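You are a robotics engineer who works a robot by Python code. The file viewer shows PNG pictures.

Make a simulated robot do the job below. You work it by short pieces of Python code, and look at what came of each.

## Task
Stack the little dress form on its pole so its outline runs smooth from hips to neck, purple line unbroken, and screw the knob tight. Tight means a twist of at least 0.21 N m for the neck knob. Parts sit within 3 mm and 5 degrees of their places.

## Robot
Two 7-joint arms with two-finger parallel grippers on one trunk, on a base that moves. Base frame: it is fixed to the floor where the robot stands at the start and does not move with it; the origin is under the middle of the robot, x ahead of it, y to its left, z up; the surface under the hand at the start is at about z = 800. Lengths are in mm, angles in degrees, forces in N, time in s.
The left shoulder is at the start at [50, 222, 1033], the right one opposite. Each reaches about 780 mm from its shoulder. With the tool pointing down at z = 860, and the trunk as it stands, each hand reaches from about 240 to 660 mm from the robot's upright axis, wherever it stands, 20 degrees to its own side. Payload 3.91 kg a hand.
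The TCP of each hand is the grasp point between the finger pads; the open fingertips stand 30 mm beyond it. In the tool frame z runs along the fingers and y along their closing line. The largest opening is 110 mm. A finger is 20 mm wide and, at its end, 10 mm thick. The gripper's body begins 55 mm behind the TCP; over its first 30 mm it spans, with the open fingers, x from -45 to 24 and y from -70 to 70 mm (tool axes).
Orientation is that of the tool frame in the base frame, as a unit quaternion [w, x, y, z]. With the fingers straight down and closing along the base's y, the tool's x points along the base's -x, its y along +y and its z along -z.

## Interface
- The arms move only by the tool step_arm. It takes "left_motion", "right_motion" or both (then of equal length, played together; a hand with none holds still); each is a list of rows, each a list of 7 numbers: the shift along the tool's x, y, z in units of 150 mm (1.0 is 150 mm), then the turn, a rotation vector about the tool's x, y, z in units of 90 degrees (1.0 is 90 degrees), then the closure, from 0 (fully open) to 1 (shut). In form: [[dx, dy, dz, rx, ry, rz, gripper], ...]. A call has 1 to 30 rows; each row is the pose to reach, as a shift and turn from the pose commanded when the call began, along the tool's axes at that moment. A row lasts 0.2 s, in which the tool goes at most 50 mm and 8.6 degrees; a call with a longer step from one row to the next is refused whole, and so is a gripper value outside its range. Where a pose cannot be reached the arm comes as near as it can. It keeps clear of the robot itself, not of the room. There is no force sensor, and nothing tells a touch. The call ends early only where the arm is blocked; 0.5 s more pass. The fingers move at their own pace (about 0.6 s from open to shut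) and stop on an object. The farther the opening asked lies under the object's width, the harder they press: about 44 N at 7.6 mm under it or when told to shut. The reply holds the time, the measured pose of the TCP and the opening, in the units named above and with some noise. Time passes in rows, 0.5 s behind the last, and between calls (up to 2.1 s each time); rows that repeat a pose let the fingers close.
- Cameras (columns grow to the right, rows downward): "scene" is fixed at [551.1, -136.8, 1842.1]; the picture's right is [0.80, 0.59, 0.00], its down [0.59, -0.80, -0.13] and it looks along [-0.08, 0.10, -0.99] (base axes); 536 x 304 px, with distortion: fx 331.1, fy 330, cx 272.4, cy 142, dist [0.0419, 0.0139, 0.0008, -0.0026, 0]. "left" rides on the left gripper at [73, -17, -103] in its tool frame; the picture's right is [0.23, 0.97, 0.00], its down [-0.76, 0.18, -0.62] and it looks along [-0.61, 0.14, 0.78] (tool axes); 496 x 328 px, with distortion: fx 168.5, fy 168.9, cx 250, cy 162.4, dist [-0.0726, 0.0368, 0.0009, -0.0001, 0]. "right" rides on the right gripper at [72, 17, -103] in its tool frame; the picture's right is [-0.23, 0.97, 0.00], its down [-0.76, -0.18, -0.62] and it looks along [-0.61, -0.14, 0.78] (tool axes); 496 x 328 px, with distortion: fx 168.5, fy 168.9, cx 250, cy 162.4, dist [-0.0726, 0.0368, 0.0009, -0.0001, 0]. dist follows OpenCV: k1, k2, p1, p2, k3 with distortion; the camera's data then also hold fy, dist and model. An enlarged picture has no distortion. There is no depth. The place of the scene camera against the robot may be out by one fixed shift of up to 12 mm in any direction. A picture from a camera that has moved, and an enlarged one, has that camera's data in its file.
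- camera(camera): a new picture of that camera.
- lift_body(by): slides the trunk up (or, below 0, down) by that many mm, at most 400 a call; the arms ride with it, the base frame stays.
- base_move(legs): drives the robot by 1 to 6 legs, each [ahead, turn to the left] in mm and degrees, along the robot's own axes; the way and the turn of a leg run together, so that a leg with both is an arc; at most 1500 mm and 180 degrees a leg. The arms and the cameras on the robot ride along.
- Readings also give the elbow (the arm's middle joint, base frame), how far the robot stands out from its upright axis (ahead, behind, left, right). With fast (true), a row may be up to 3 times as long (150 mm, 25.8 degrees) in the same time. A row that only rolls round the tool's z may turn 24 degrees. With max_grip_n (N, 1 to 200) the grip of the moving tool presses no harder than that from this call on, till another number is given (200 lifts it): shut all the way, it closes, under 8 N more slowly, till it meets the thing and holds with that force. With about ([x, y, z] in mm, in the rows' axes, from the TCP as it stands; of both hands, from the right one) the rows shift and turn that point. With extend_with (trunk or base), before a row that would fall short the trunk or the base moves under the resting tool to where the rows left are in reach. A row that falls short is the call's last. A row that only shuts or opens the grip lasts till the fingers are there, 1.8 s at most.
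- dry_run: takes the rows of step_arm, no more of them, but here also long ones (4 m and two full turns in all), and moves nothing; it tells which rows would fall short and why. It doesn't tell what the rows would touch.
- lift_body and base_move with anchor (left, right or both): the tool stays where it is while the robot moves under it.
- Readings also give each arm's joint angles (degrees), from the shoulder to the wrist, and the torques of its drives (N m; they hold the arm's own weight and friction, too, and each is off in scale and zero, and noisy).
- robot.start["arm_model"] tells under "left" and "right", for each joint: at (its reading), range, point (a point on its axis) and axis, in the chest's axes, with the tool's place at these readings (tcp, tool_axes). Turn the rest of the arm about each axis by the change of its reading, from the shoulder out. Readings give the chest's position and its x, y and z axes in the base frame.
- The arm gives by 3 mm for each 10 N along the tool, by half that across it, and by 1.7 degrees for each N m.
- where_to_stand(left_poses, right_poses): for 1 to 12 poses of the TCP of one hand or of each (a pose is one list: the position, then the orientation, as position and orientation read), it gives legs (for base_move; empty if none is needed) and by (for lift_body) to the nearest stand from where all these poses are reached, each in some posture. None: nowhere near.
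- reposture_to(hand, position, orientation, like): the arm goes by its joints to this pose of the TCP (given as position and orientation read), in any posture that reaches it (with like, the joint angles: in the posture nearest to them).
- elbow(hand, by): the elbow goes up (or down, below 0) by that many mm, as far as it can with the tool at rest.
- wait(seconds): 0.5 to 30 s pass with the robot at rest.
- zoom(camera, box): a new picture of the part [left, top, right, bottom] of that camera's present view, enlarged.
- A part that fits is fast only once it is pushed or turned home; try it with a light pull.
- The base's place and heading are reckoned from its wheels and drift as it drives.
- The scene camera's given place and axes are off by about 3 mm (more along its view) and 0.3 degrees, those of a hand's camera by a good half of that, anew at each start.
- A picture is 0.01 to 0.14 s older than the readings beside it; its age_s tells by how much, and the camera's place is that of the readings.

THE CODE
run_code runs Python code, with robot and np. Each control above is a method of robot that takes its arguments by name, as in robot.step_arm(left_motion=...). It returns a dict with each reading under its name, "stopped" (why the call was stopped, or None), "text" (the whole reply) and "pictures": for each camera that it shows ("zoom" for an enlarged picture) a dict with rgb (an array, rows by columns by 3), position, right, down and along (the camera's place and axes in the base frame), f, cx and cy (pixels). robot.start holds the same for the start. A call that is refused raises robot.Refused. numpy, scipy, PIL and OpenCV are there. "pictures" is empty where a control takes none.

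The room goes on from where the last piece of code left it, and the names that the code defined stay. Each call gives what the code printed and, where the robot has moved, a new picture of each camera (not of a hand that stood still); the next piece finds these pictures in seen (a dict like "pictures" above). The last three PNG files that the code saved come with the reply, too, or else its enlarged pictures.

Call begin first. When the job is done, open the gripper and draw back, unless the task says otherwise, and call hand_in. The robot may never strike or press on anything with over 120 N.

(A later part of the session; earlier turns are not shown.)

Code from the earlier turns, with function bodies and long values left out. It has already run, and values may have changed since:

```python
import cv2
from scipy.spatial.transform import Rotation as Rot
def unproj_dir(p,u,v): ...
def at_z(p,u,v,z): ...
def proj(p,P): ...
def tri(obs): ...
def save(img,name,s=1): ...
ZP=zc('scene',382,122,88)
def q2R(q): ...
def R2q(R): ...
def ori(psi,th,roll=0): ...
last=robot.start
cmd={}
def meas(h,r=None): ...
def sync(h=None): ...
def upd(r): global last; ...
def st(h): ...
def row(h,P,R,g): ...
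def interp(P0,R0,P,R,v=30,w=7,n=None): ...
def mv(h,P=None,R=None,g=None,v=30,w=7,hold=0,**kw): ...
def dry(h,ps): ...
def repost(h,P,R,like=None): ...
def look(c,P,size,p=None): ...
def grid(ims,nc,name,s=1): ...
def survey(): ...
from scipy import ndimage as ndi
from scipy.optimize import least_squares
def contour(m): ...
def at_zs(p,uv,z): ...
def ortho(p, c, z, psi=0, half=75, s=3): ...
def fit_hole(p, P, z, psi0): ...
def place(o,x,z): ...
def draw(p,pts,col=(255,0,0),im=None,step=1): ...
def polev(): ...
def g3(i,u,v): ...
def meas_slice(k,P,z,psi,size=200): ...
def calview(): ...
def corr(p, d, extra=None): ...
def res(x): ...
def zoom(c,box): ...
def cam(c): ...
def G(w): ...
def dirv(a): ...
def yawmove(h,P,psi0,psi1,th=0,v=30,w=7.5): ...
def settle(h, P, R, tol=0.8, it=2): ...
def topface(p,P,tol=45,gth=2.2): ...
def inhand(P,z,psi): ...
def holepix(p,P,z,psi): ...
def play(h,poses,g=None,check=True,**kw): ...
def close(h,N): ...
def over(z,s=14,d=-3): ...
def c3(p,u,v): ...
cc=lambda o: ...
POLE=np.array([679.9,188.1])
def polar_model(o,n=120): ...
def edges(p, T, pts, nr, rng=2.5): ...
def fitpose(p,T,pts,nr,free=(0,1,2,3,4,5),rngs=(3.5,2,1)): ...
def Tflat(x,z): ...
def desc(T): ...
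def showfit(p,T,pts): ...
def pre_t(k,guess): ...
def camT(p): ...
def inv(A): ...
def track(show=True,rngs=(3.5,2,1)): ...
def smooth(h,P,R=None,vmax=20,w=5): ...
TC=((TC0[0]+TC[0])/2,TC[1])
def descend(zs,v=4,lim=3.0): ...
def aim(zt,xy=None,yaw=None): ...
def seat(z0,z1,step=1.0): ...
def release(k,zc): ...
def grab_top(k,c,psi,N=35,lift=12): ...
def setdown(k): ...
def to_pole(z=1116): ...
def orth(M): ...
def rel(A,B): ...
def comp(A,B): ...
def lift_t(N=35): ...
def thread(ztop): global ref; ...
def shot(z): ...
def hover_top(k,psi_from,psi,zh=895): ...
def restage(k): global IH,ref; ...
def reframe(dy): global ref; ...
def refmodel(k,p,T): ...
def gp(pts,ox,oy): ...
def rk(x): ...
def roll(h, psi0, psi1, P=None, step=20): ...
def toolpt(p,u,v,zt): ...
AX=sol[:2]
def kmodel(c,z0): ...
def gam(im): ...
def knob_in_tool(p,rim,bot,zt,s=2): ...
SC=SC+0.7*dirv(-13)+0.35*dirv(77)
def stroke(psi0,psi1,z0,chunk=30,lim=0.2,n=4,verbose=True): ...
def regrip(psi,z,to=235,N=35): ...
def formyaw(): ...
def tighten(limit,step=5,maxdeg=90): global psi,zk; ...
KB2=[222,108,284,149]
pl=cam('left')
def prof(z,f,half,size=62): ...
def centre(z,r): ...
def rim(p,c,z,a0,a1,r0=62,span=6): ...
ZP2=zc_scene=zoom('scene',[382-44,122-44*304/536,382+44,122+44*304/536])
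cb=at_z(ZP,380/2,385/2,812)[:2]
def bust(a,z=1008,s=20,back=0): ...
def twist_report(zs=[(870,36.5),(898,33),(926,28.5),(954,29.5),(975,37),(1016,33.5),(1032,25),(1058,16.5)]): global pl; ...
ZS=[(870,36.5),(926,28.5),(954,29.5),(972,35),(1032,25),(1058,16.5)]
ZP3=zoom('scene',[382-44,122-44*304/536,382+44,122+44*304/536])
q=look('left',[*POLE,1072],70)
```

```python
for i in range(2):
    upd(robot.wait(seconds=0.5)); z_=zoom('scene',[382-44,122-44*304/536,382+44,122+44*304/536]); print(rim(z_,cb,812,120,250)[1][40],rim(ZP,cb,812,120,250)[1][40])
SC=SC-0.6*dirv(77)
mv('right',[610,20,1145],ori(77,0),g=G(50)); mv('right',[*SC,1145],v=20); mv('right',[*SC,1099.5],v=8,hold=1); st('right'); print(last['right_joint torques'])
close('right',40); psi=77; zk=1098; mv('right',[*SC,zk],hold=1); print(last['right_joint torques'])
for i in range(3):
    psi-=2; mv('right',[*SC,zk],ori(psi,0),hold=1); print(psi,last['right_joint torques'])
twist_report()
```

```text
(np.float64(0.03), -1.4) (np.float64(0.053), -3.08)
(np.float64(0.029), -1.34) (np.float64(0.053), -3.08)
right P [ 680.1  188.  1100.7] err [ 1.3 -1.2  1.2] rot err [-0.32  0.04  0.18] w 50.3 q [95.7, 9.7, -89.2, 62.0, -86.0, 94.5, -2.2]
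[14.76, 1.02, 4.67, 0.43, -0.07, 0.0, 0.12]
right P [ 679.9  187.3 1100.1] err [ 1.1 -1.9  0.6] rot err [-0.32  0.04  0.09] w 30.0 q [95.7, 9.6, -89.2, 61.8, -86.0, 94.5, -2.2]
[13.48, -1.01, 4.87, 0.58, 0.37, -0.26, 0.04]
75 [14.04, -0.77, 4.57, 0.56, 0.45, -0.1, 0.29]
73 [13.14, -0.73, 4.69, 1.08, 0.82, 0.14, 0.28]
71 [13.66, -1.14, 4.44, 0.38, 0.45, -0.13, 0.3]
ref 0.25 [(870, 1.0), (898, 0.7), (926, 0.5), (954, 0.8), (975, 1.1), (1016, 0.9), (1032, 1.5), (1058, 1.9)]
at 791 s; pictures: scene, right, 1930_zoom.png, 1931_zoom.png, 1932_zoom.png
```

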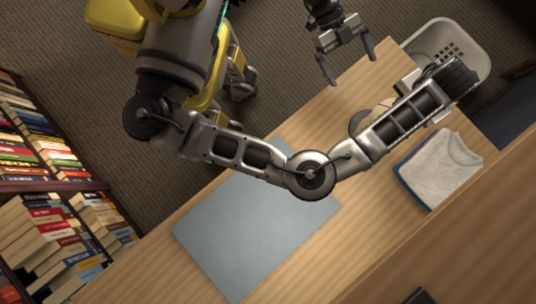

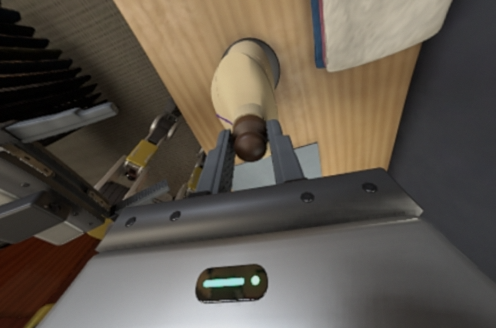

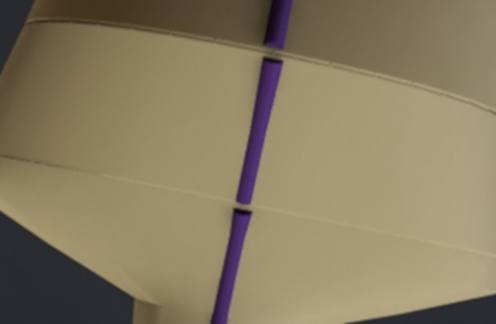

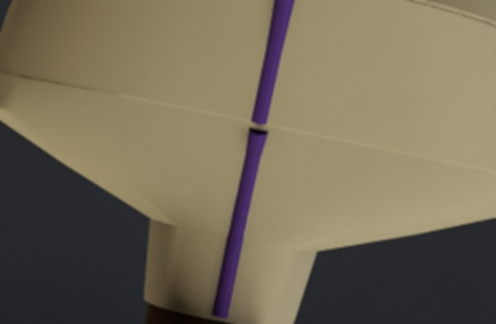

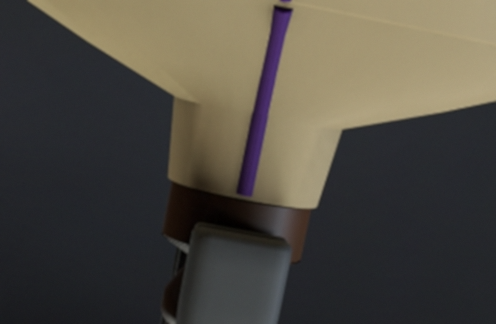

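```python
mv('right',[*SC,1099.3],ori(psi+0.3,0),hold=1); mv('right',g=G(56),hold=3); print(last['right_joint torques'],last['clock'])
def rimphase(p):
    # facet phase of the knob's upper rim, in the tool frame
    g=p['rgb'].astype(float)[...,0]; q=dict(p); q['position']=TC[0]; q['right'],q['down'],q['along']=TC[1].T
    return q
W=[]
for dt in (0.5,2,5,20):
    upd(robot.wait(seconds=dt)); W.append(zoom('right',KB2))
d=lambda a,b:np.clip(128+6*(cv2.GaussianBlur(a['rgb'].astype(float)/a['rgb'].mean(),(0,0),1)-cv2.GaussianBlur(b['rgb'].astype(float)/b['rgb'].mean(),(0,0),1))*100,0,255)
grid([gam(W[0]['rgb']),gam(W[3]['rgb']),d(W[1],W[0]),d(W[3],W[0])],2,'a.png',1.5)
twist_report()
```

```text
[15.23, 0.96, 4.83, 0.06, -0.06, 0.05, 0.09] 792.7
ref 0.25 [(870, 1.1), (898, 0.8), (926, 0.9), (954, 1.0), (975, 1.3), (1016, 1.1), (1032, 1.7), (1058, 2.6)]
at 820 s; pictures: scene, right, a.png
```

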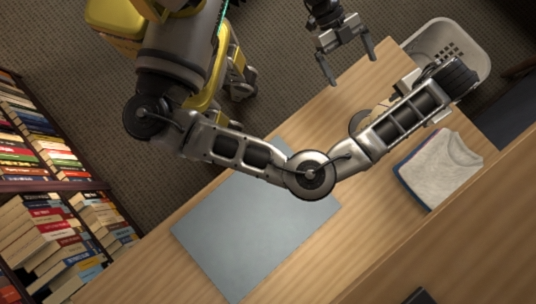

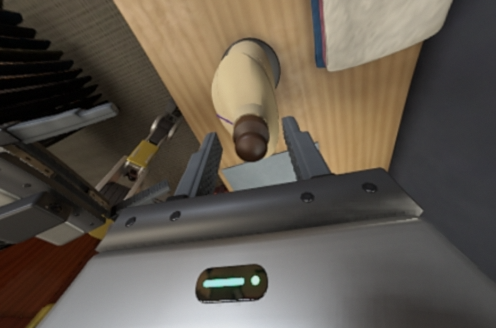

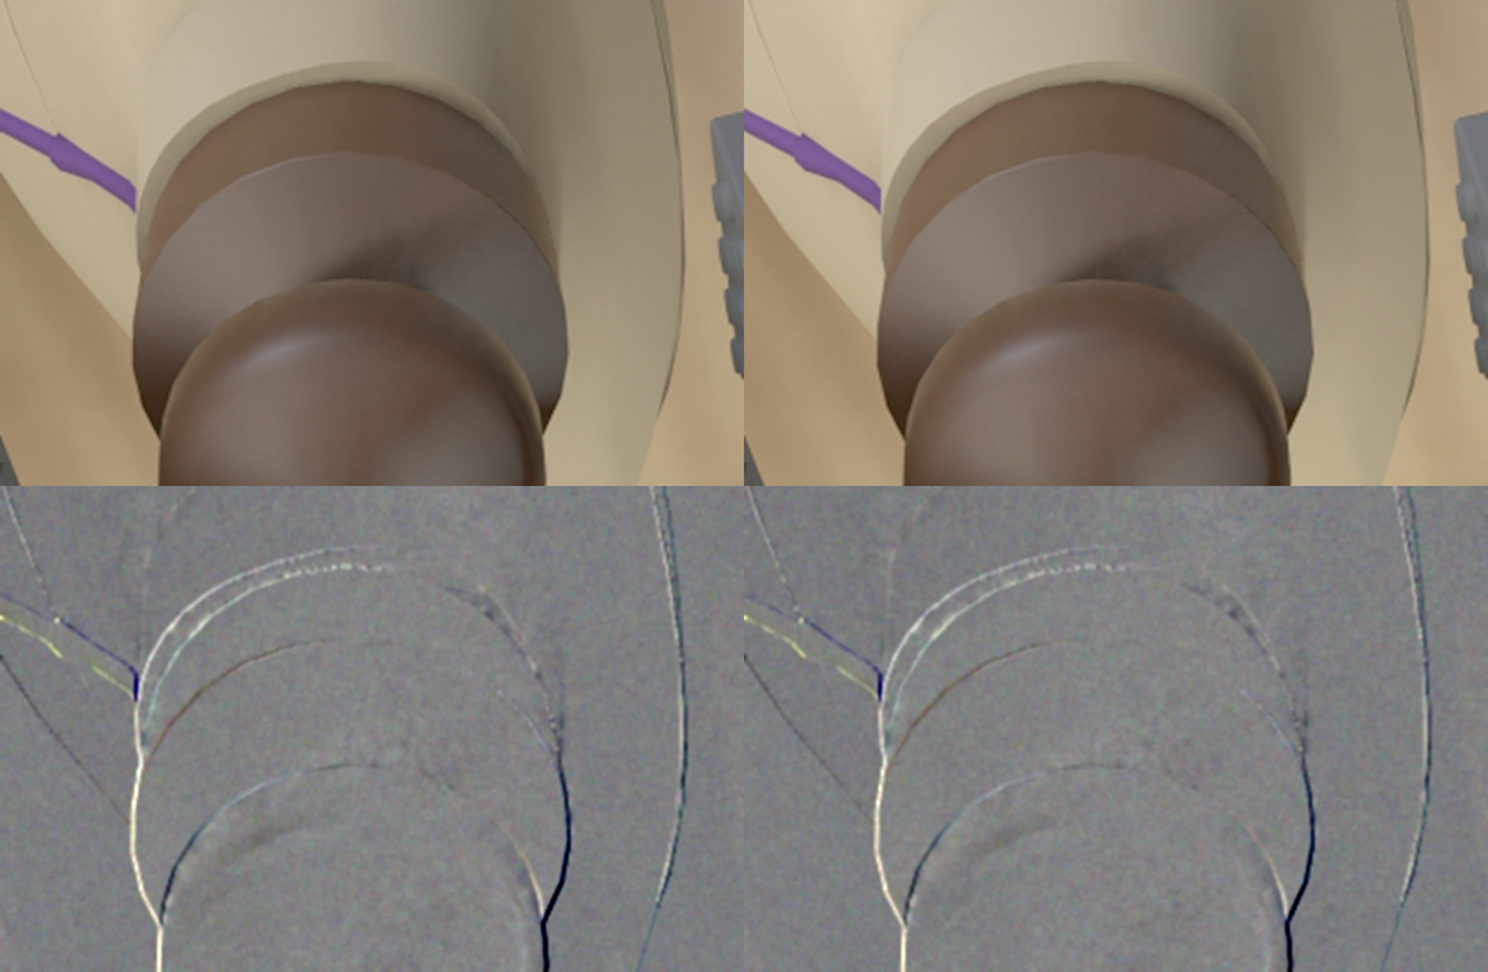

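```python
def lhold(back=0,z=980,lat=0.): return np.array([*(POLE+(12+back)*dirv(167.3)+(lat)*dirv(77.3)),z]),ori(167.3,-60)
P0,R0=cmd['left']
ps=interp(P0,R0,*lhold(110,980),v=20)+interp(*lhold(110,980),*lhold(0,980),v=20)
dry('left',ps)
mv('left',*lhold(110),v=20); mv('left',*lhold(50),v=15,hold=1); st('left'); print(last['left_joint torques'])
pl=cam('left'); q=look('left',[*POLE,975],200,pl); save(np.rot90(q['rgb'],2),'a.png',2)
print(centre(954,42.0))
```

```text
left hand would fall short: row 4, 5, 6, 7, 8, 9, 10 (row 4: joint 5, 7 at its end (1 is at the shoulder); short by 16.0 mm and 2.0 degrees; another posture of the arm reaches the last pose; with extend_with the robot looks for a place from which the rows are in reach)
left hand would fall short: row 4 (row 4: joint 5, 7 at its end (1 is at the shoulder); short by 16.0 mm and 2.0 degrees; another posture of the arm reaches the last pose; with extend_with the robot looks for a place from which the rows are in reach)
Traceback (most recent call last):
  File "code105", line 6, in <module>
    mv('left',*lhold(110),v=20); mv('left',*lhold(50),v=15,hold=1); st('left'); print(last['left_joint torques'])
    ~~^^^^^^^^^^^^^^^^^^^^^^^^^
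  File "code4", line 49, in mv
    return play(h,ps,g,**kw)
  File "code35", line 7, in play
    r=_play(h,poses[i:i+30],g,check,**kw)
  File "code15", line 9, in play
    if 'every row is in reach' not in t: print(t); raise RuntimeError('out of reach')
                                                   ^^^^^^^^^^^^^^^^^^^^^^^^^^^^^^^^^^
RuntimeError: out of reach
at 820 s; pictures: scene
```

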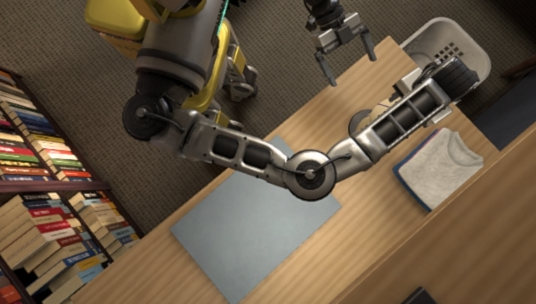

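```python
st('left'); print(last['left_elbow'])
r=upd(robot.elbow(hand='left',by=90)); st('left'); st('right'); print(last['left_elbow'],last['chest position'])
P0,R0=cmd['left']
ps=interp(P0,R0,*lhold(110,980),v=20)+interp(*lhold(110,980),*lhold(0,980),v=20)
dry('left',ps)
```

```text
left P [ 513.8  225.7 1040.7] err [-1.2  0.7  0.7] rot err [ 0.12  0.03 -0.02] w 110.0 q [52.0, 53.6, -75.5, 136.9, -160.5, 49.4, -127.8]
[189.1, 513.9, 1124.0]
left P [ 513.8  225.7 1040.7] err [-1.2  0.7  0.7] rot err [ 0.12  0.03 -0.02] w 110.0 q [57.3, 54.2, -81.9, 136.6, -163.0, 47.9, -123.1]
right P [ 680.5  189.1 1101.3] err [ 1.7 -0.1  2. ] rot err [-0.19 -0.13  0.06] w 55.8 q [95.4, 9.8, -89.4, 62.2, -86.2, 93.9, 3.7]
[192.6, 515.2, 1145.8] [169.9, 20.2, 1242.0]
left hand would fall short: row 4, 5, 6, 7, 8, 9, 10 (row 4: joint 5, 7 at its end (1 is at the shoulder); short by 16.0 mm and 2.0 degrees; another posture of the arm reaches the last pose; with extend_with the robot looks for a place from which the rows are in reach)
at 821 s; pictures: scene
```

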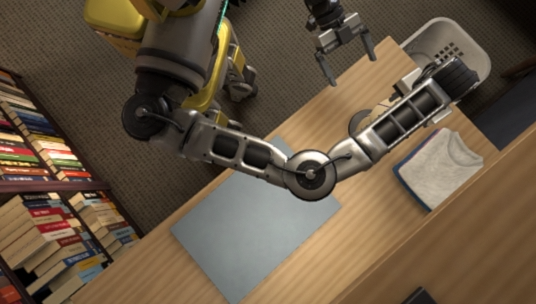

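```python
mv('left',[500,270,1080],ori(165,-58)); mv('left',[470,370,1100],ori(167,-58)); st('left'); print(last['left_elbow'])
q=last['left_joint angles']; like=[q[0],q[1],q[2],q[3],q[4]+180,-q[5],q[6]+180]; print(like)
repost('left',cmd['left'][0],cmd['left'][1],like=[float(a) for a in like]); print(last['left_elbow']); st('right')
P0,R0=cmd['left']
dry('left',interp(P0,R0,*lhold(130,980),v=25)+interp(*lhold(130,980),*lhold(0,980),v=20))
```

```text
left P [ 468.5  369.4 1100.5] err [-1.5 -0.6  0.5] rot err [ 0.01  0.23 -0.  ] w 110.0 q [67.3, 86.3, -77.1, 138.3, -126.5, 31.0, -146.2]
[54.4, 530.9, 1229.4]
[67.3, 86.3, -77.1, 138.3, 53.5, -31.0, 33.80000000000001]
left P [ 470.2  369.8 1102.8] err [0. 0. 0.] rot err [0. 0. 0.] w 110.0 q [58.3, 85.8, -67.4, 138.2, 54.0, -31.8, 33.3]
[55.3, 531.9, 1227.2]
right P [ 680.6  188.9 1101.1] err [ 1.8 -0.3  1.8] rot err [-0.19 -0.13  0.06] w 55.8 q [95.4, 9.8, -89.4, 62.2, -86.2, 93.9, 3.7]
every row is in reach
at 829 s; pictures: scene, left
```

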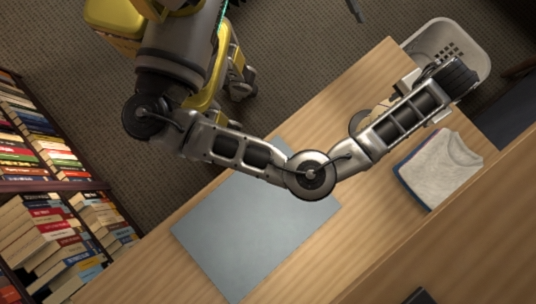

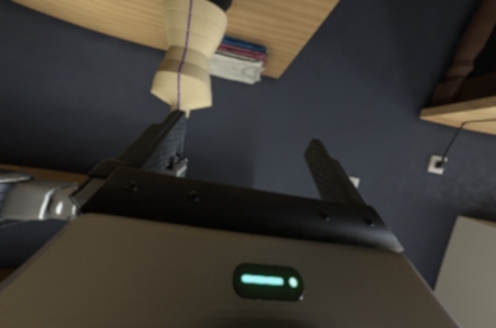

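```python
mv('left',*lhold(130),v=25); mv('left',*lhold(45),v=15,hold=1); st('left'); print(last['left_joint torques'])
pl=cam('left'); q=look('left',[*POLE,975],230,pl); save(np.rot90(q['rgb'],2),'a.png',2); QH=q
print('waist',centre(941,39.0),'A',centre(960,43.5))
```

```text
left P [624.1 201.  979.3] err [-0.2  0.4 -0.7] rot err [-0.11 -0.13 -0.22] w 110.0 q [51.7, 31.9, -79.1, 109.3, 9.4, -47.9, 57.6]
[10.26, 0.4, 4.85, 3.3, -0.64, 0.45, 0.1]
waist (np.float64(-42.0), np.float64(36.0), np.float64(-3.0)) A (np.float64(-46.5), np.float64(40.5), np.float64(-3.0))
at 834 s; pictures: scene, left, a.png
```

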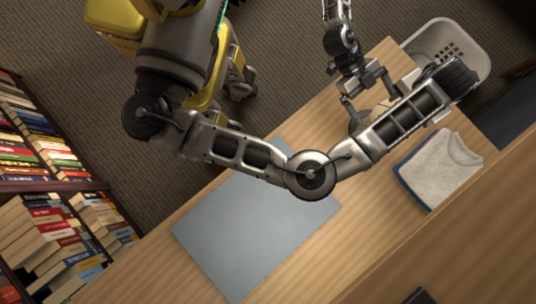

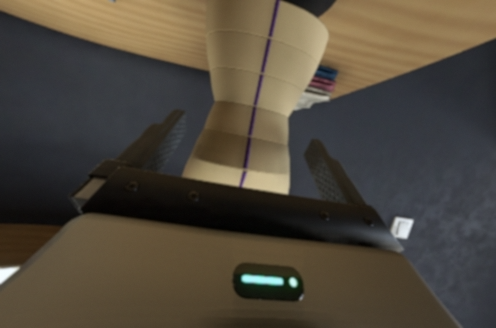

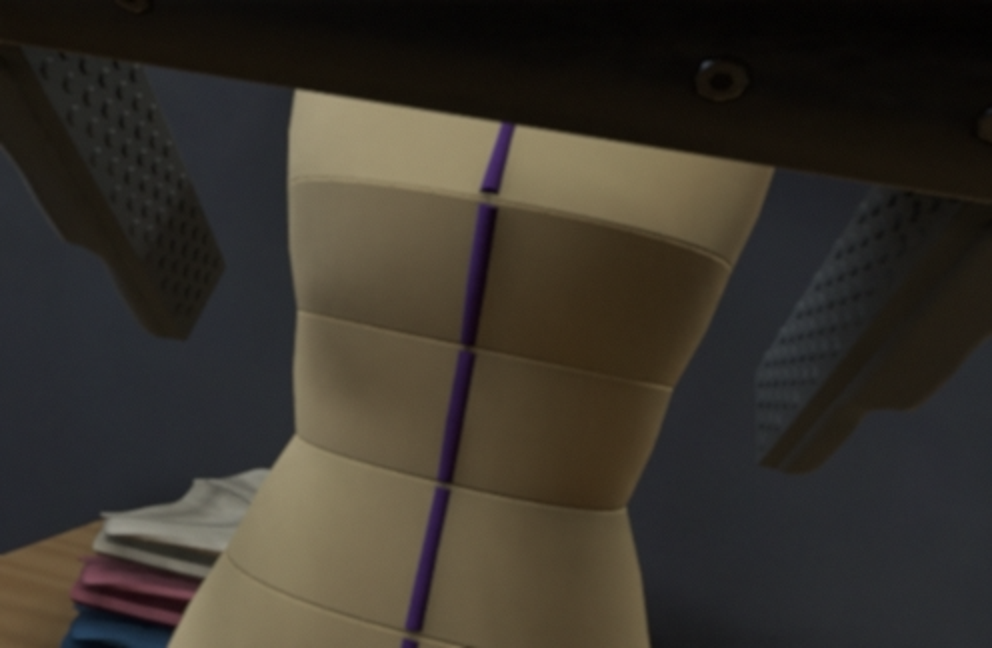

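```python
H_,W_=QH['rgb'].shape[:2]
def ray(u,v): return unproj_dir(QH,W_-1-((u+.5)/2-.5),H_-1-((v+.5)/2-.5))
nf=np.r_[dirv(167.3),0]; uu=np.r_[dirv(77.3),0]; o=QH['position']; P3=np.r_[POLE,0]
def lat_at(u,v,f):
    d=ray(u,v); X=o+d*((f-(o-P3)@nf)/(d@nf)); return (X-P3)@uu,X[2]
a,b=lat_at(298,311,10),lat_at(672,389,10); ft=57-30*np.sin(np.radians(60))+5
c_,d_=lat_at(187,339,ft),lat_at(757,462,ft); print(a,b,c_,d_)
off=(a[0]+b[0])/2-(c_[0]+d_[0])/2; print(off); assert abs(off)<4
mv('left',*lhold(0,lat=off),v=6,hold=1); st('left'); t0=np.array(last['left_joint torques']); print(t0)
ql=cam('left'); save(np.rot90(ql['rgb'],2),'a.png',2)
```

```text
(np.float64(44.88273404614658), np.float64(967.4447253473513)) (np.float64(-42.307997704887235), np.float64(967.1567295973518)) (np.float64(57.26572565096012), np.float64(957.7645535481621)) (np.float64(-55.027789148205045), np.float64(957.7043447896615))
0.16839991925213482
left P [667.2 191.4 979.4] err [-1.   0.5 -0.6] rot err [-0.11 -0.13 -0.22] w 110.0 q [54.6, 25.1, -78.8, 98.9, 12.8, -45.0, 55.0]
[11.97 -0.04  5.07  3.14 -0.52  0.38  0.09]
at 836 s; pictures: scene, left, a.png
```

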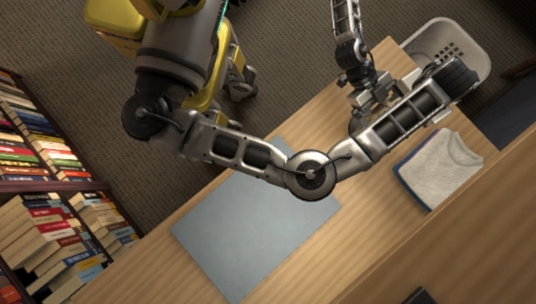

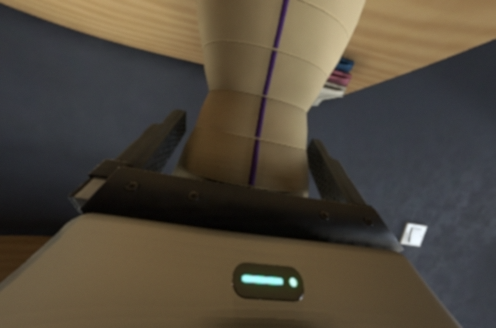

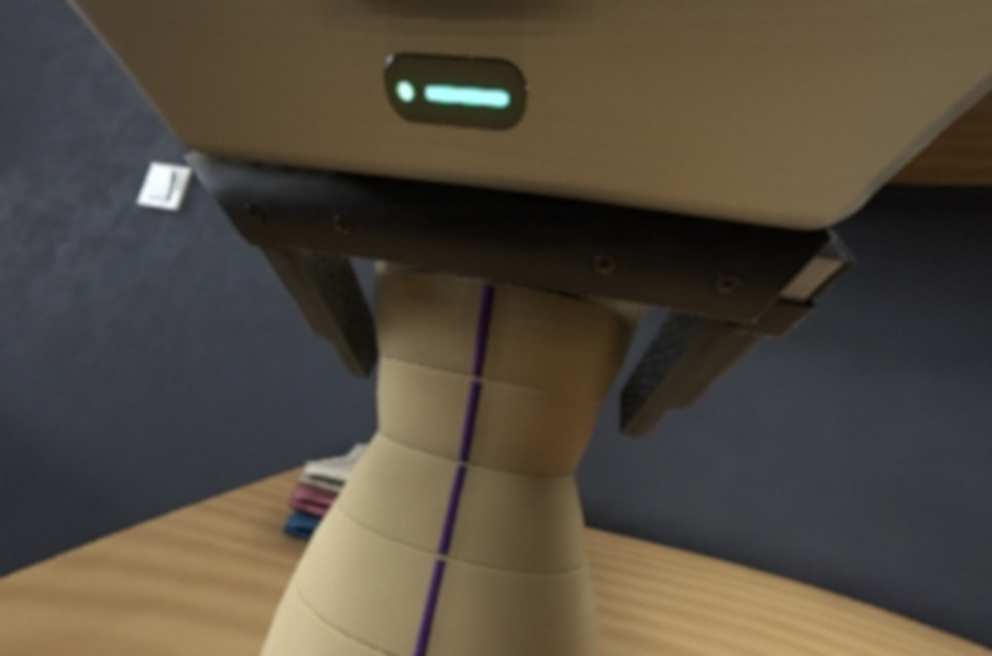

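```python
close('left',25); print(np.array(last['left_joint torques'])-t0)
kx,e=knob_in_tool(W[3],[(133,340),(150,262),(215,190),(290,158),(345,152),(420,163),(500,205),(548,268),(568,350)],[],35.3,s=1.5)
d=cmd['right'][1][:2,:2]@(kx[:2]-AX); print(kx,e,d)
SC=SC+np.clip(d,-1.5,1.5)*np.array([1,1])*0.7
mv('right',[*SC,1099],hold=1); psi=71.3
roll('right',psi,170); psi=170; print(last['right_joint torques'])
close('right',40); print(last['right_joint torques']); zk=1099
def lpur():
    p=zoom('left',[200,110,300,176]); im=p['rgb'].astype(float); out=[]
    for r0 in (20,160,300):
        b=im[r0:r0+6].mean(0); w=np.clip(b[:,2]-b[:,1]-5,0,None); out.append(round(float((w*np.arange(len(w))).sum()/max(w.sum(),1e-6)),1))
    return out
print(lpur())
for i in range(4):
    psi-=3; mv('right',[*SC,zk],ori(psi,0)); print(psi,last['right_joint torques'],last['left_joint torques'],lpur())
```

```text
left P [667.3 191.7 979.4] err [-0.9  0.8 -0.6] rot err [-0.16 -0.03 -0.13] w 100.2 q [54.6, 25.1, -78.8, 98.9, 12.7, -45.0, 55.0]
[-0.29  0.31  0.11  0.11 -0.03  0.05 -0.02]
[1.000e-02 7.300e-01 1.585e+01] 0.1 [-0.15356001 -0.68116487]
[14.49, 0.32, 4.9, 0.11, 0.04, 0.16, 0.08]
right P [ 680.1  186.8 1101.2] err [ 1.4 -1.9  2.2] rot err [-0.09  0.24  0.24] w 30.6 q [94.4, 9.9, -87.7, 62.2, -87.3, 94.8, -95.3]
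[15.03, 1.66, 4.44, -0.33, -0.36, 0.45, 0.09]
[306.9, 283.9, 265.3]
167 [15.13, 1.93, 4.1, -0.62, -0.29, 0.48, 0.35] [12.18, 0.99, 5.06, 3.21, -0.53, 0.38, 0.13] [306.7, 283.7, 264.8]
164 [15.26, 1.85, 4.22, -0.53, -0.31, 0.48, 0.31] [11.92, 1.12, 5.2, 3.04, -0.6, 0.36, 0.15] [306.7, 283.8, 265.0]
161 [15.01, 2.04, 4.24, -0.59, -0.29, 0.48, 0.35] [11.99, 0.96, 5.3, 3.19, -0.57, 0.33, 0.17] [306.6, 284.0, 265.1]
158 [15.2, 1.96, 4.26, -0.65, -0.33, 0.47, 0.36] [12.1, 0.99, 5.13, 3.26, -0.48, 0.22, 0.15] [306.5, 283.7, 264.9]
at 843 s; pictures: scene, right, left, 1995_zoom.png, 1998_zoom.png, 2001_zoom.png
```

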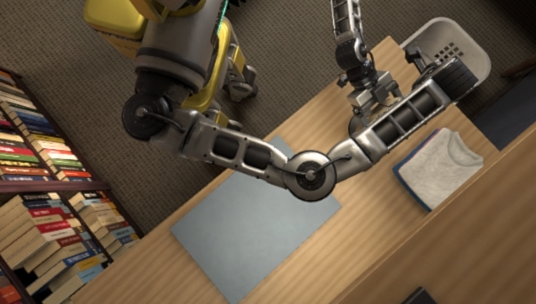

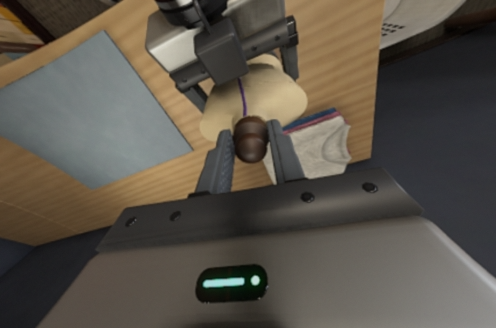

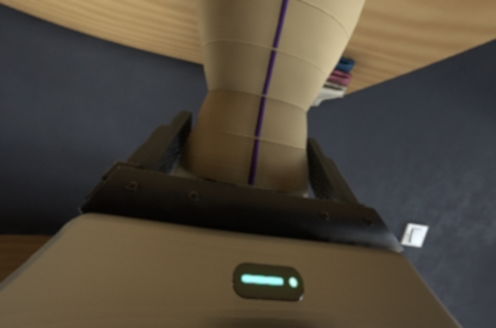

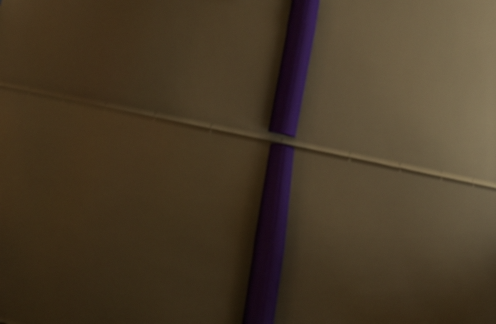

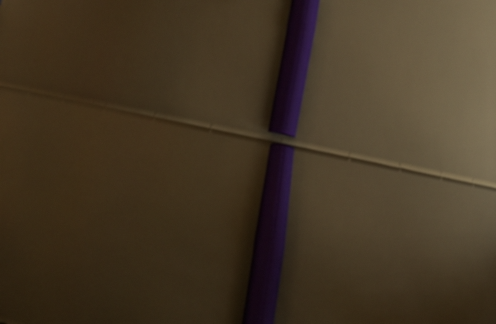

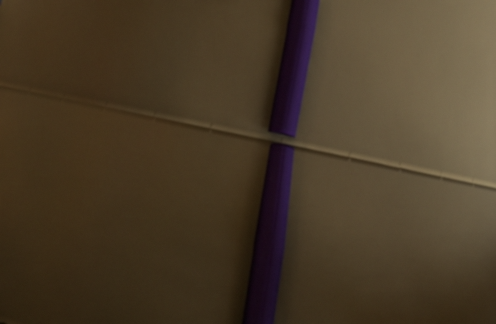

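```python
SC=SC+[0.05,0.3]; hist=[]
for i in range(22):
    ps=[(np.array([*SC,zk-10/360*j/2]),ori(psi-5*j,0)) for j in (1,2)]; psi-=10; zk-=10/360
    play('right',ps); hist.append(last['right_joint torques'][6])
    print(psi,last['right_joint torques'],last['left_joint torques'][4:],lpur(),last['left_width'])
    if np.mean(hist[-2:])>=0.47: break
q=zoom('right',[180,60,330,159]); save(q['rgb'],'a.png',2)
```

```text
148 [15.53, 1.44, 3.94, -0.03, -0.61, 0.47, 0.38] [-0.41, 0.23, 0.12] [306.6, 283.8, 265.1] 100.2
138 [14.78, 1.9, 4.46, -0.07, -0.1, 0.29, 0.63] [-0.65, 0.26, 0.21] [306.4, 283.8, 264.9] 100.2
at 845 s; pictures: scene, right, a.png
```

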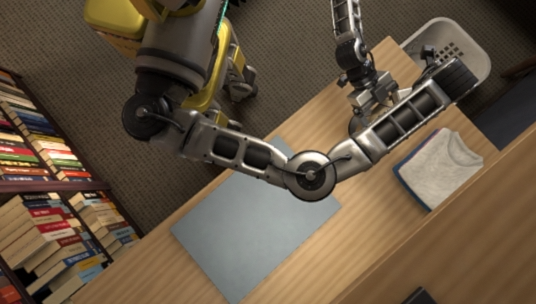

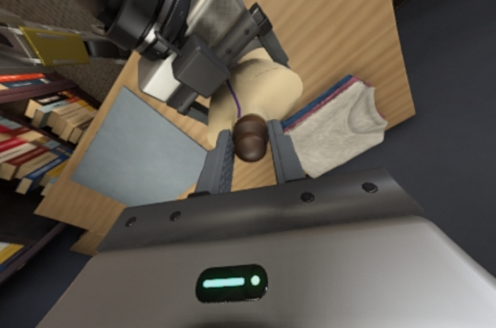

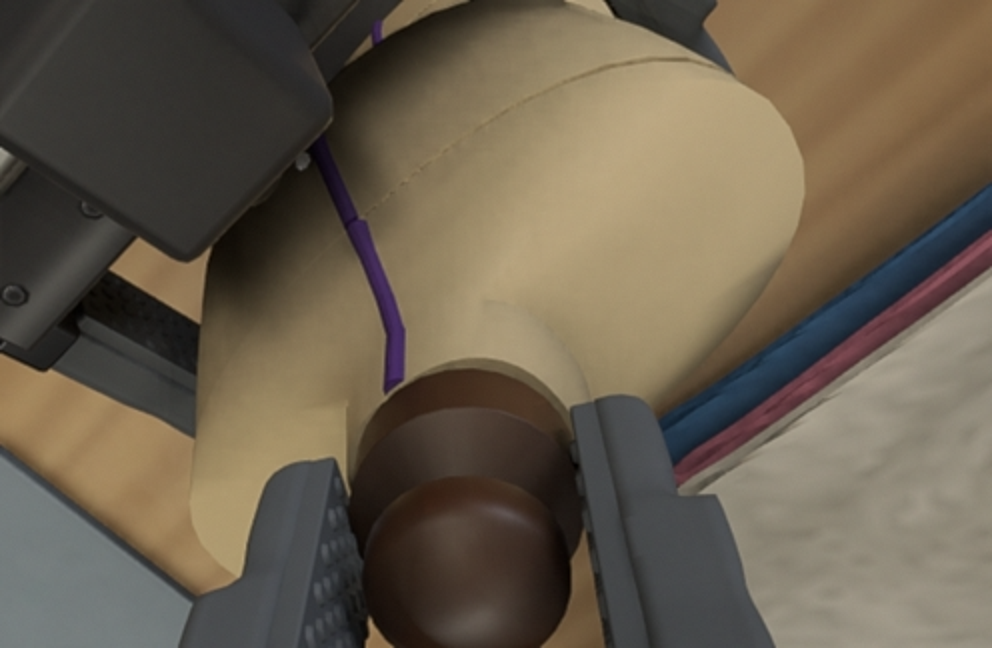

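```python
for i in range(3):
    upd(robot.wait(seconds=0.5)); print(last['right_joint torques'],last['left_joint torques'])
st('right'); st('left')
z_=zoom('scene',[382-44,122-44*304/536,382+44,122+44*304/536])
z2=zoom('scene',[330,50,470,130])
grid([z_,z2],2,'a.png',1.4)
print(rim(z_,cb,812,170,245)[1][40],rim(ZP,cb,812,170,245)[1][40],rim(ZP3,cb,812,170,245)[1][40])
```

```text
[14.72, 1.57, 4.54, -0.34, -0.1, 0.38, 0.51] [11.67, -0.13, 5.48, 3.27, -0.62, 0.23, 0.17]
[14.78, 1.55, 4.43, 0.12, -0.22, 0.27, 0.59] [12.1, 0.3, 5.19, 3.17, -0.46, 0.37, 0.14]
[14.8, 1.27, 4.46, -0.24, -0.12, 0.34, 0.48] [12.16, 0.08, 5.11, 3.49, -0.43, 0.13, 0.11]
right P [ 681.7  187.5 1099.5] err [ 2.9 -1.5  0.6] rot err [0.08 0.21 0.89] w 30.6 q [94.6, 9.9, -88.0, 62.0, -87.2, 94.6, -64.1]
left P [667.3 191.8 979.3] err [-0.9  0.9 -0.7] rot err [-0.06 -0.04 -0.07] w 100.2 q [54.6, 25.1, -78.8, 98.9, 12.8, -44.9, 54.9]
(np.float64(0.117), 0.53) (np.float64(0.067), -2.06) (np.float64(0.068), -0.39)
at 846 s; pictures: scene, a.png
```

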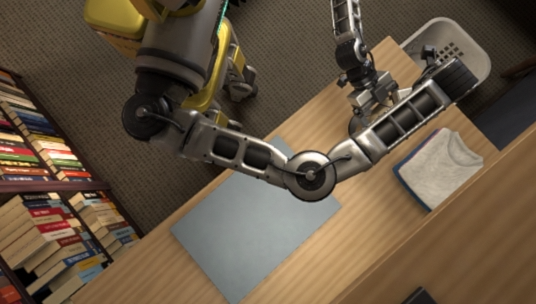

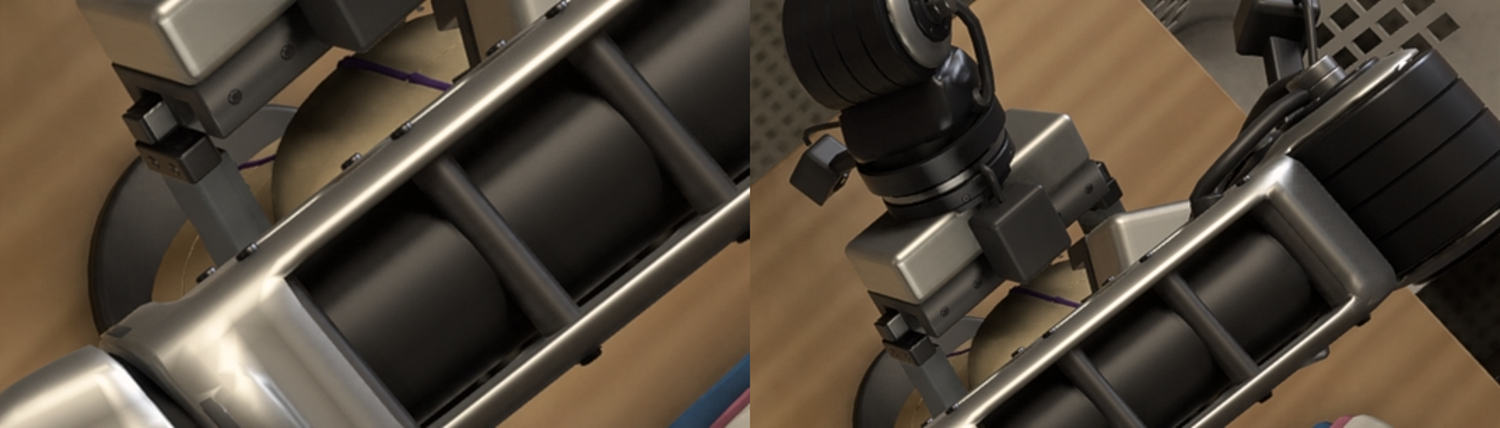

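```python
def baseview(): return zoom('scene',[346,112,386,135])
b0=baseview()
for i in range(2):
    psi-=1; mv('right',[*SC,zk],ori(psi,0)); 
    lag=np.degrees(Rot.from_matrix(meas('right')[1]@cmd['right'][1].T).as_rotvec()[2])
    print(psi,'lag %.2f'%lag,last['right_joint torques'],last['right_joint angles'][6],last['left_joint torques'],lpur())
```

```text
137 lag 0.69 [14.77, 1.3, 4.52, 0.47, 0.22, 0.55, 0.6] -62.8 [11.48, 0.63, 5.5, 3.42, -0.69, 0.3, 0.16] [306.6, 283.8, 265.0]
136 lag 0.93 [14.67, 1.37, 4.53, 0.5, 0.24, 0.67, 0.58] -62.0 [12.27, 0.38, 5.29, 3.1, -0.5, 0.15, 0.11] [306.6, 283.8, 265.1]
at 847 s; pictures: scene, 2017_zoom.png, 2020_zoom.png, 2023_zoom.png
```

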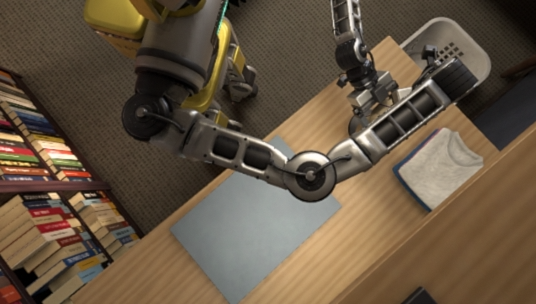

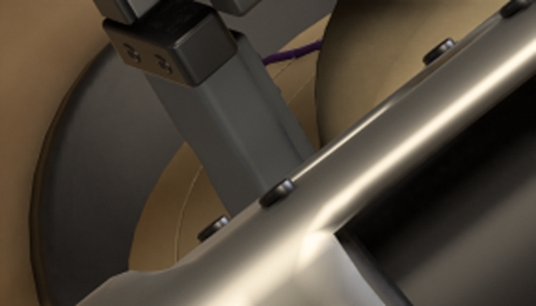

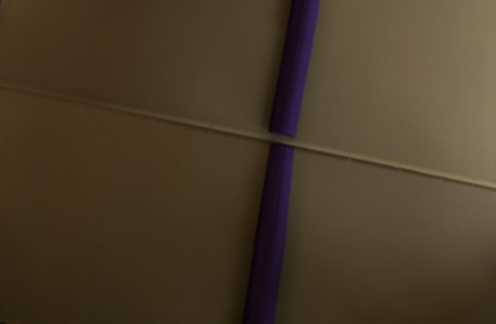

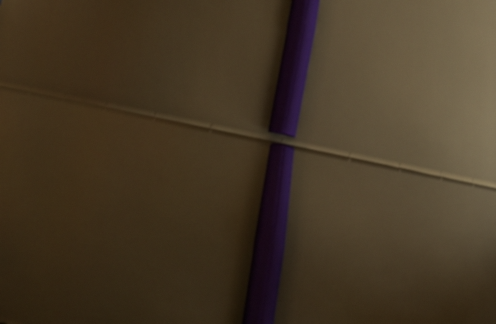

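```python
mv('right',[*SC,zk+0.5],ori(psi+0.9,0),hold=1); print(last['right_joint torques'])
mv('right',g=G(64),hold=3); mv('right',[*SC,1150],v=10); roll('right',psi+0.9,77); mv('right',[610,0,1150],v=25); mv('right',[590,-80,1100],g=0.)
print(lpur()); mv('left',g=0.,hold=3); print(last['left_width'],lpur())
mv('left',*lhold(45,lat=off),v=8); mv('left',*lhold(130),v=20); mv('left',[515,225,1040],ori(160,-60)); st('left')
twist_report()
for i in range(3):
    upd(robot.wait(seconds=0.5)); z_=zoom('scene',[382-44,122-44*304/536,382+44,122+44*304/536]); print(rim(z_,cb,812,120,250)[1][40],rim(ZP,cb,812,120,250)[1][40])
q=look('left',[*POLE,985],380); save(np.rot90(q['rgb'],2),'a.png',2)
q=look('left',[*POLE,1072],70); save(gam(np.rot90(q['rgb'],2)),'b.png',1.5)
grid([ZP,z_],2,'c.png',1.4)
```

```text
[17.16, 1.22, 5.75, 0.7, 0.29, 0.68, 0.22]
[306.8, 283.8, 265.2]
109.9 [306.0, 283.4, 264.8]
left P [ 514.1  223.9 1037.6] err [-0.9 -1.1 -2.4] rot err [0.35 0.15 0.1 ] w 109.9 q [53.4, 53.5, -78.2, 136.4, 17.4, -48.8, 54.2]
ref 0.3 [(870, 0.9), (898, 0.7), (926, 0.5), (954, 0.9), (975, 1.3), (1016, 1.3), (1032, 2.2), (1058, 2.5)]
(np.float64(0.029), -1.48) (np.float64(0.053), -3.08)
(np.float64(0.03), -1.4) (np.float64(0.053), -3.08)
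(np.float64(0.028), -1.47) (np.float64(0.053), -3.08)
at 863 s; pictures: scene, right, left, a.png, b.png, c.png
```

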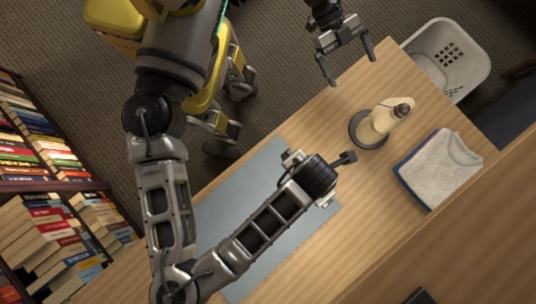

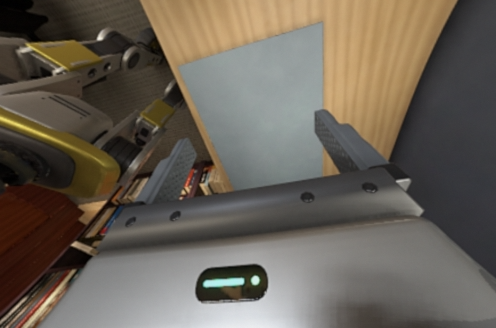

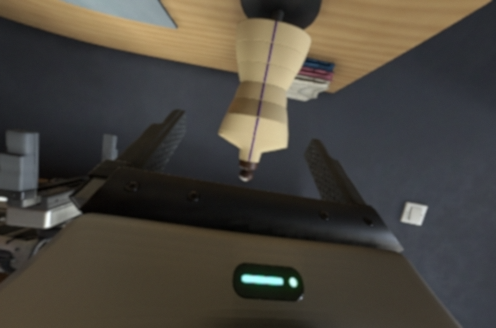

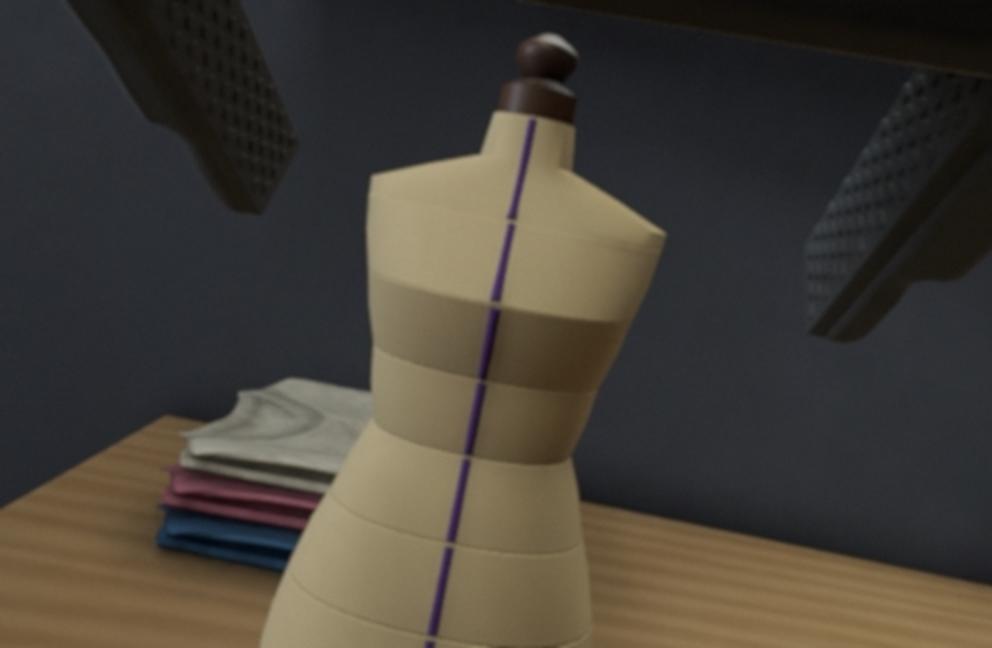

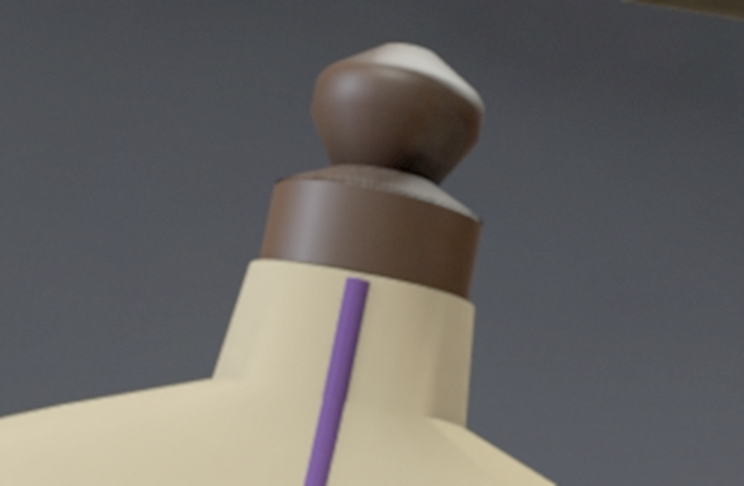

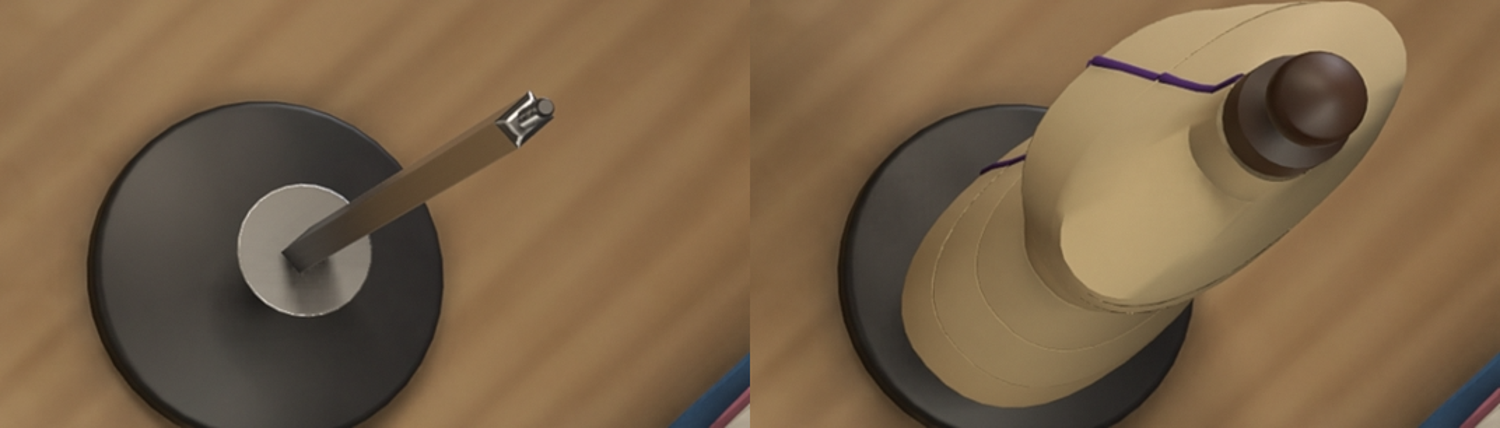

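```python
def rimfit(p,a0=120,a1=265):
    c=cb.copy(); g=p['rgb'].astype(float)[...,0]; A=np.arange(a0,a1,.4); rr=np.arange(59,71,.1)
    pts=[]
    for a in A:
        uv=proj(p,np.c_[c+np.outer(rr,dirv(a)),np.full(len(rr),812)]); v=ndi.map_coordinates(g,[uv[:,1],uv[:,0]],order=1)
        dv=np.gradient(ndi.gaussian_filter1d(v,2)); j=dv[8:-8].argmax()+8; w=np.clip(dv[j-8:j+9],0,None)**2; pts.append(c+dirv(a)*(w*rr[j-8:j+9]).sum()/w.sum())
    return np.array(pts)
P_a=rimfit(ZP); 
def phase(P_,c):
    d=P_-c; r=np.hypot(*d.T); A=np.degrees(np.arctan2(d[:,1],d[:,0]))%360; e=np.clip(r-np.polyval(np.polyfit(A-A.mean(),r,5),A-A.mean()),-.4,.4)
    s_=(e*np.exp(-40j*np.radians(A))).mean()*2; return round(abs(s_),3),round(float(-np.degrees(np.angle(s_))/40),2)
def circ(P_,r=None): return least_squares(lambda x:np.hypot(*(P_-x[:2]).T)-(x[2] if r is None else r),[*cb,65],loss='soft_l1',f_scale=.2).x
ca=circ(P_a); print(ca,phase(P_a,ca[:2]))
for p_ in (ZP2,ZP3,z_):
    P_=rimfit(p_); c_=circ(P_,ca[2]); print((c_[:2]-ca[:2]).round(2),phase(P_,c_[:2]))
mv('left',[480,280,1080],ori(160,-55))
pl=cam('left'); q=look('left',[*POLE,960],480,pl); save(np.rot90(q['rgb'],2),'a.png',2)
print(last['left_width'],last['right_width'])
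```

```text
[692.27714904 183.36465134  66.00901459] (np.float64(0.073), 4.26)
[0.13 0.21] (np.float64(0.07), 4.17)
[ 0.88 -0.55] (np.float64(0.065), -3.9)
[ 0.89 -0.61] (np.float64(0.062), -3.97)
109.9 109.8
at 864 s; pictures: scene, left, a.png
```

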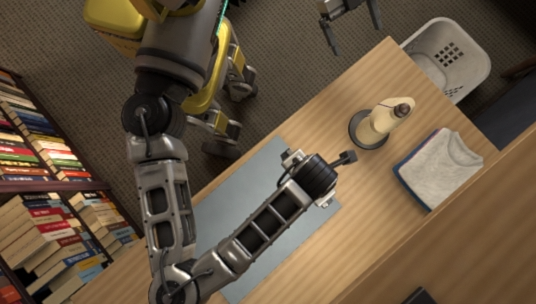

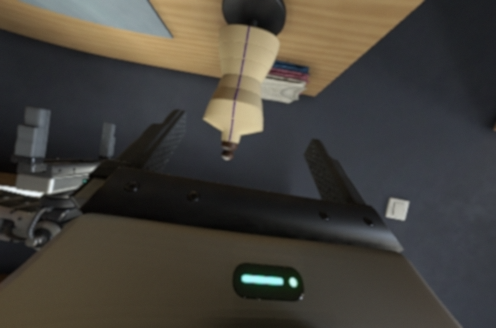

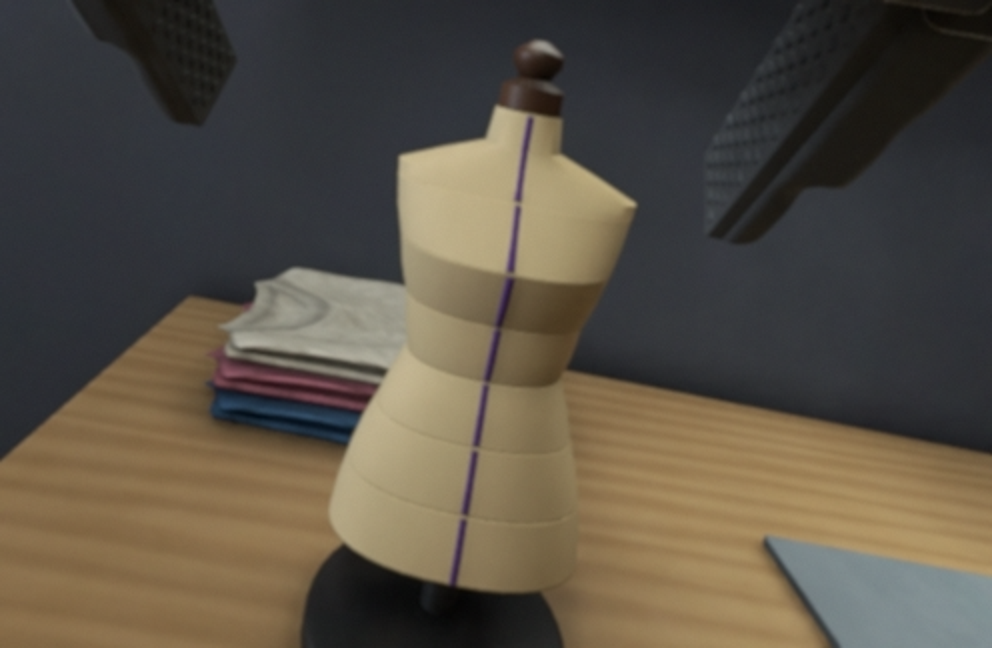

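```python
POLE=POLE+[0.9,-0.6]
mv('right',[610,10,1145],ori(77,0),g=G(56)); mv('right',[*SC,1145],v=20); mv('right',[*SC,1099],v=8,hold=1); roll('right',77,150); psi=150; st('right')
mv('left',*lhold(130),v=20); mv('left',*lhold(45),v=15,hold=1)
pl=cam('left'); QH=look('left',[*POLE,975],230,pl); save(np.rot90(QH['rgb'],2),'a.png',2); st('left')
KA=zoom('right',KB2); save(gam(KA['rgb']),'b.png',1.5)
```

```text
right P [ 680.4  189.6 1101.3] err [1.6 0.6 2.3] rot err [-0.03 -0.11  0.2 ] w 55.9 q [94.7, 9.9, -87.9, 62.4, -87.3, 94.7, -75.1]
left P [622.5 198.8 979. ] err [-2.7 -1.2 -1. ] rot err [ 0.19 -0.07 -0.05] w 109.9 q [52.2, 31.5, -79.6, 109.2, 9.2, -48.5, 58.0]
at 874 s; pictures: scene, right, left, a.png, b.png
```

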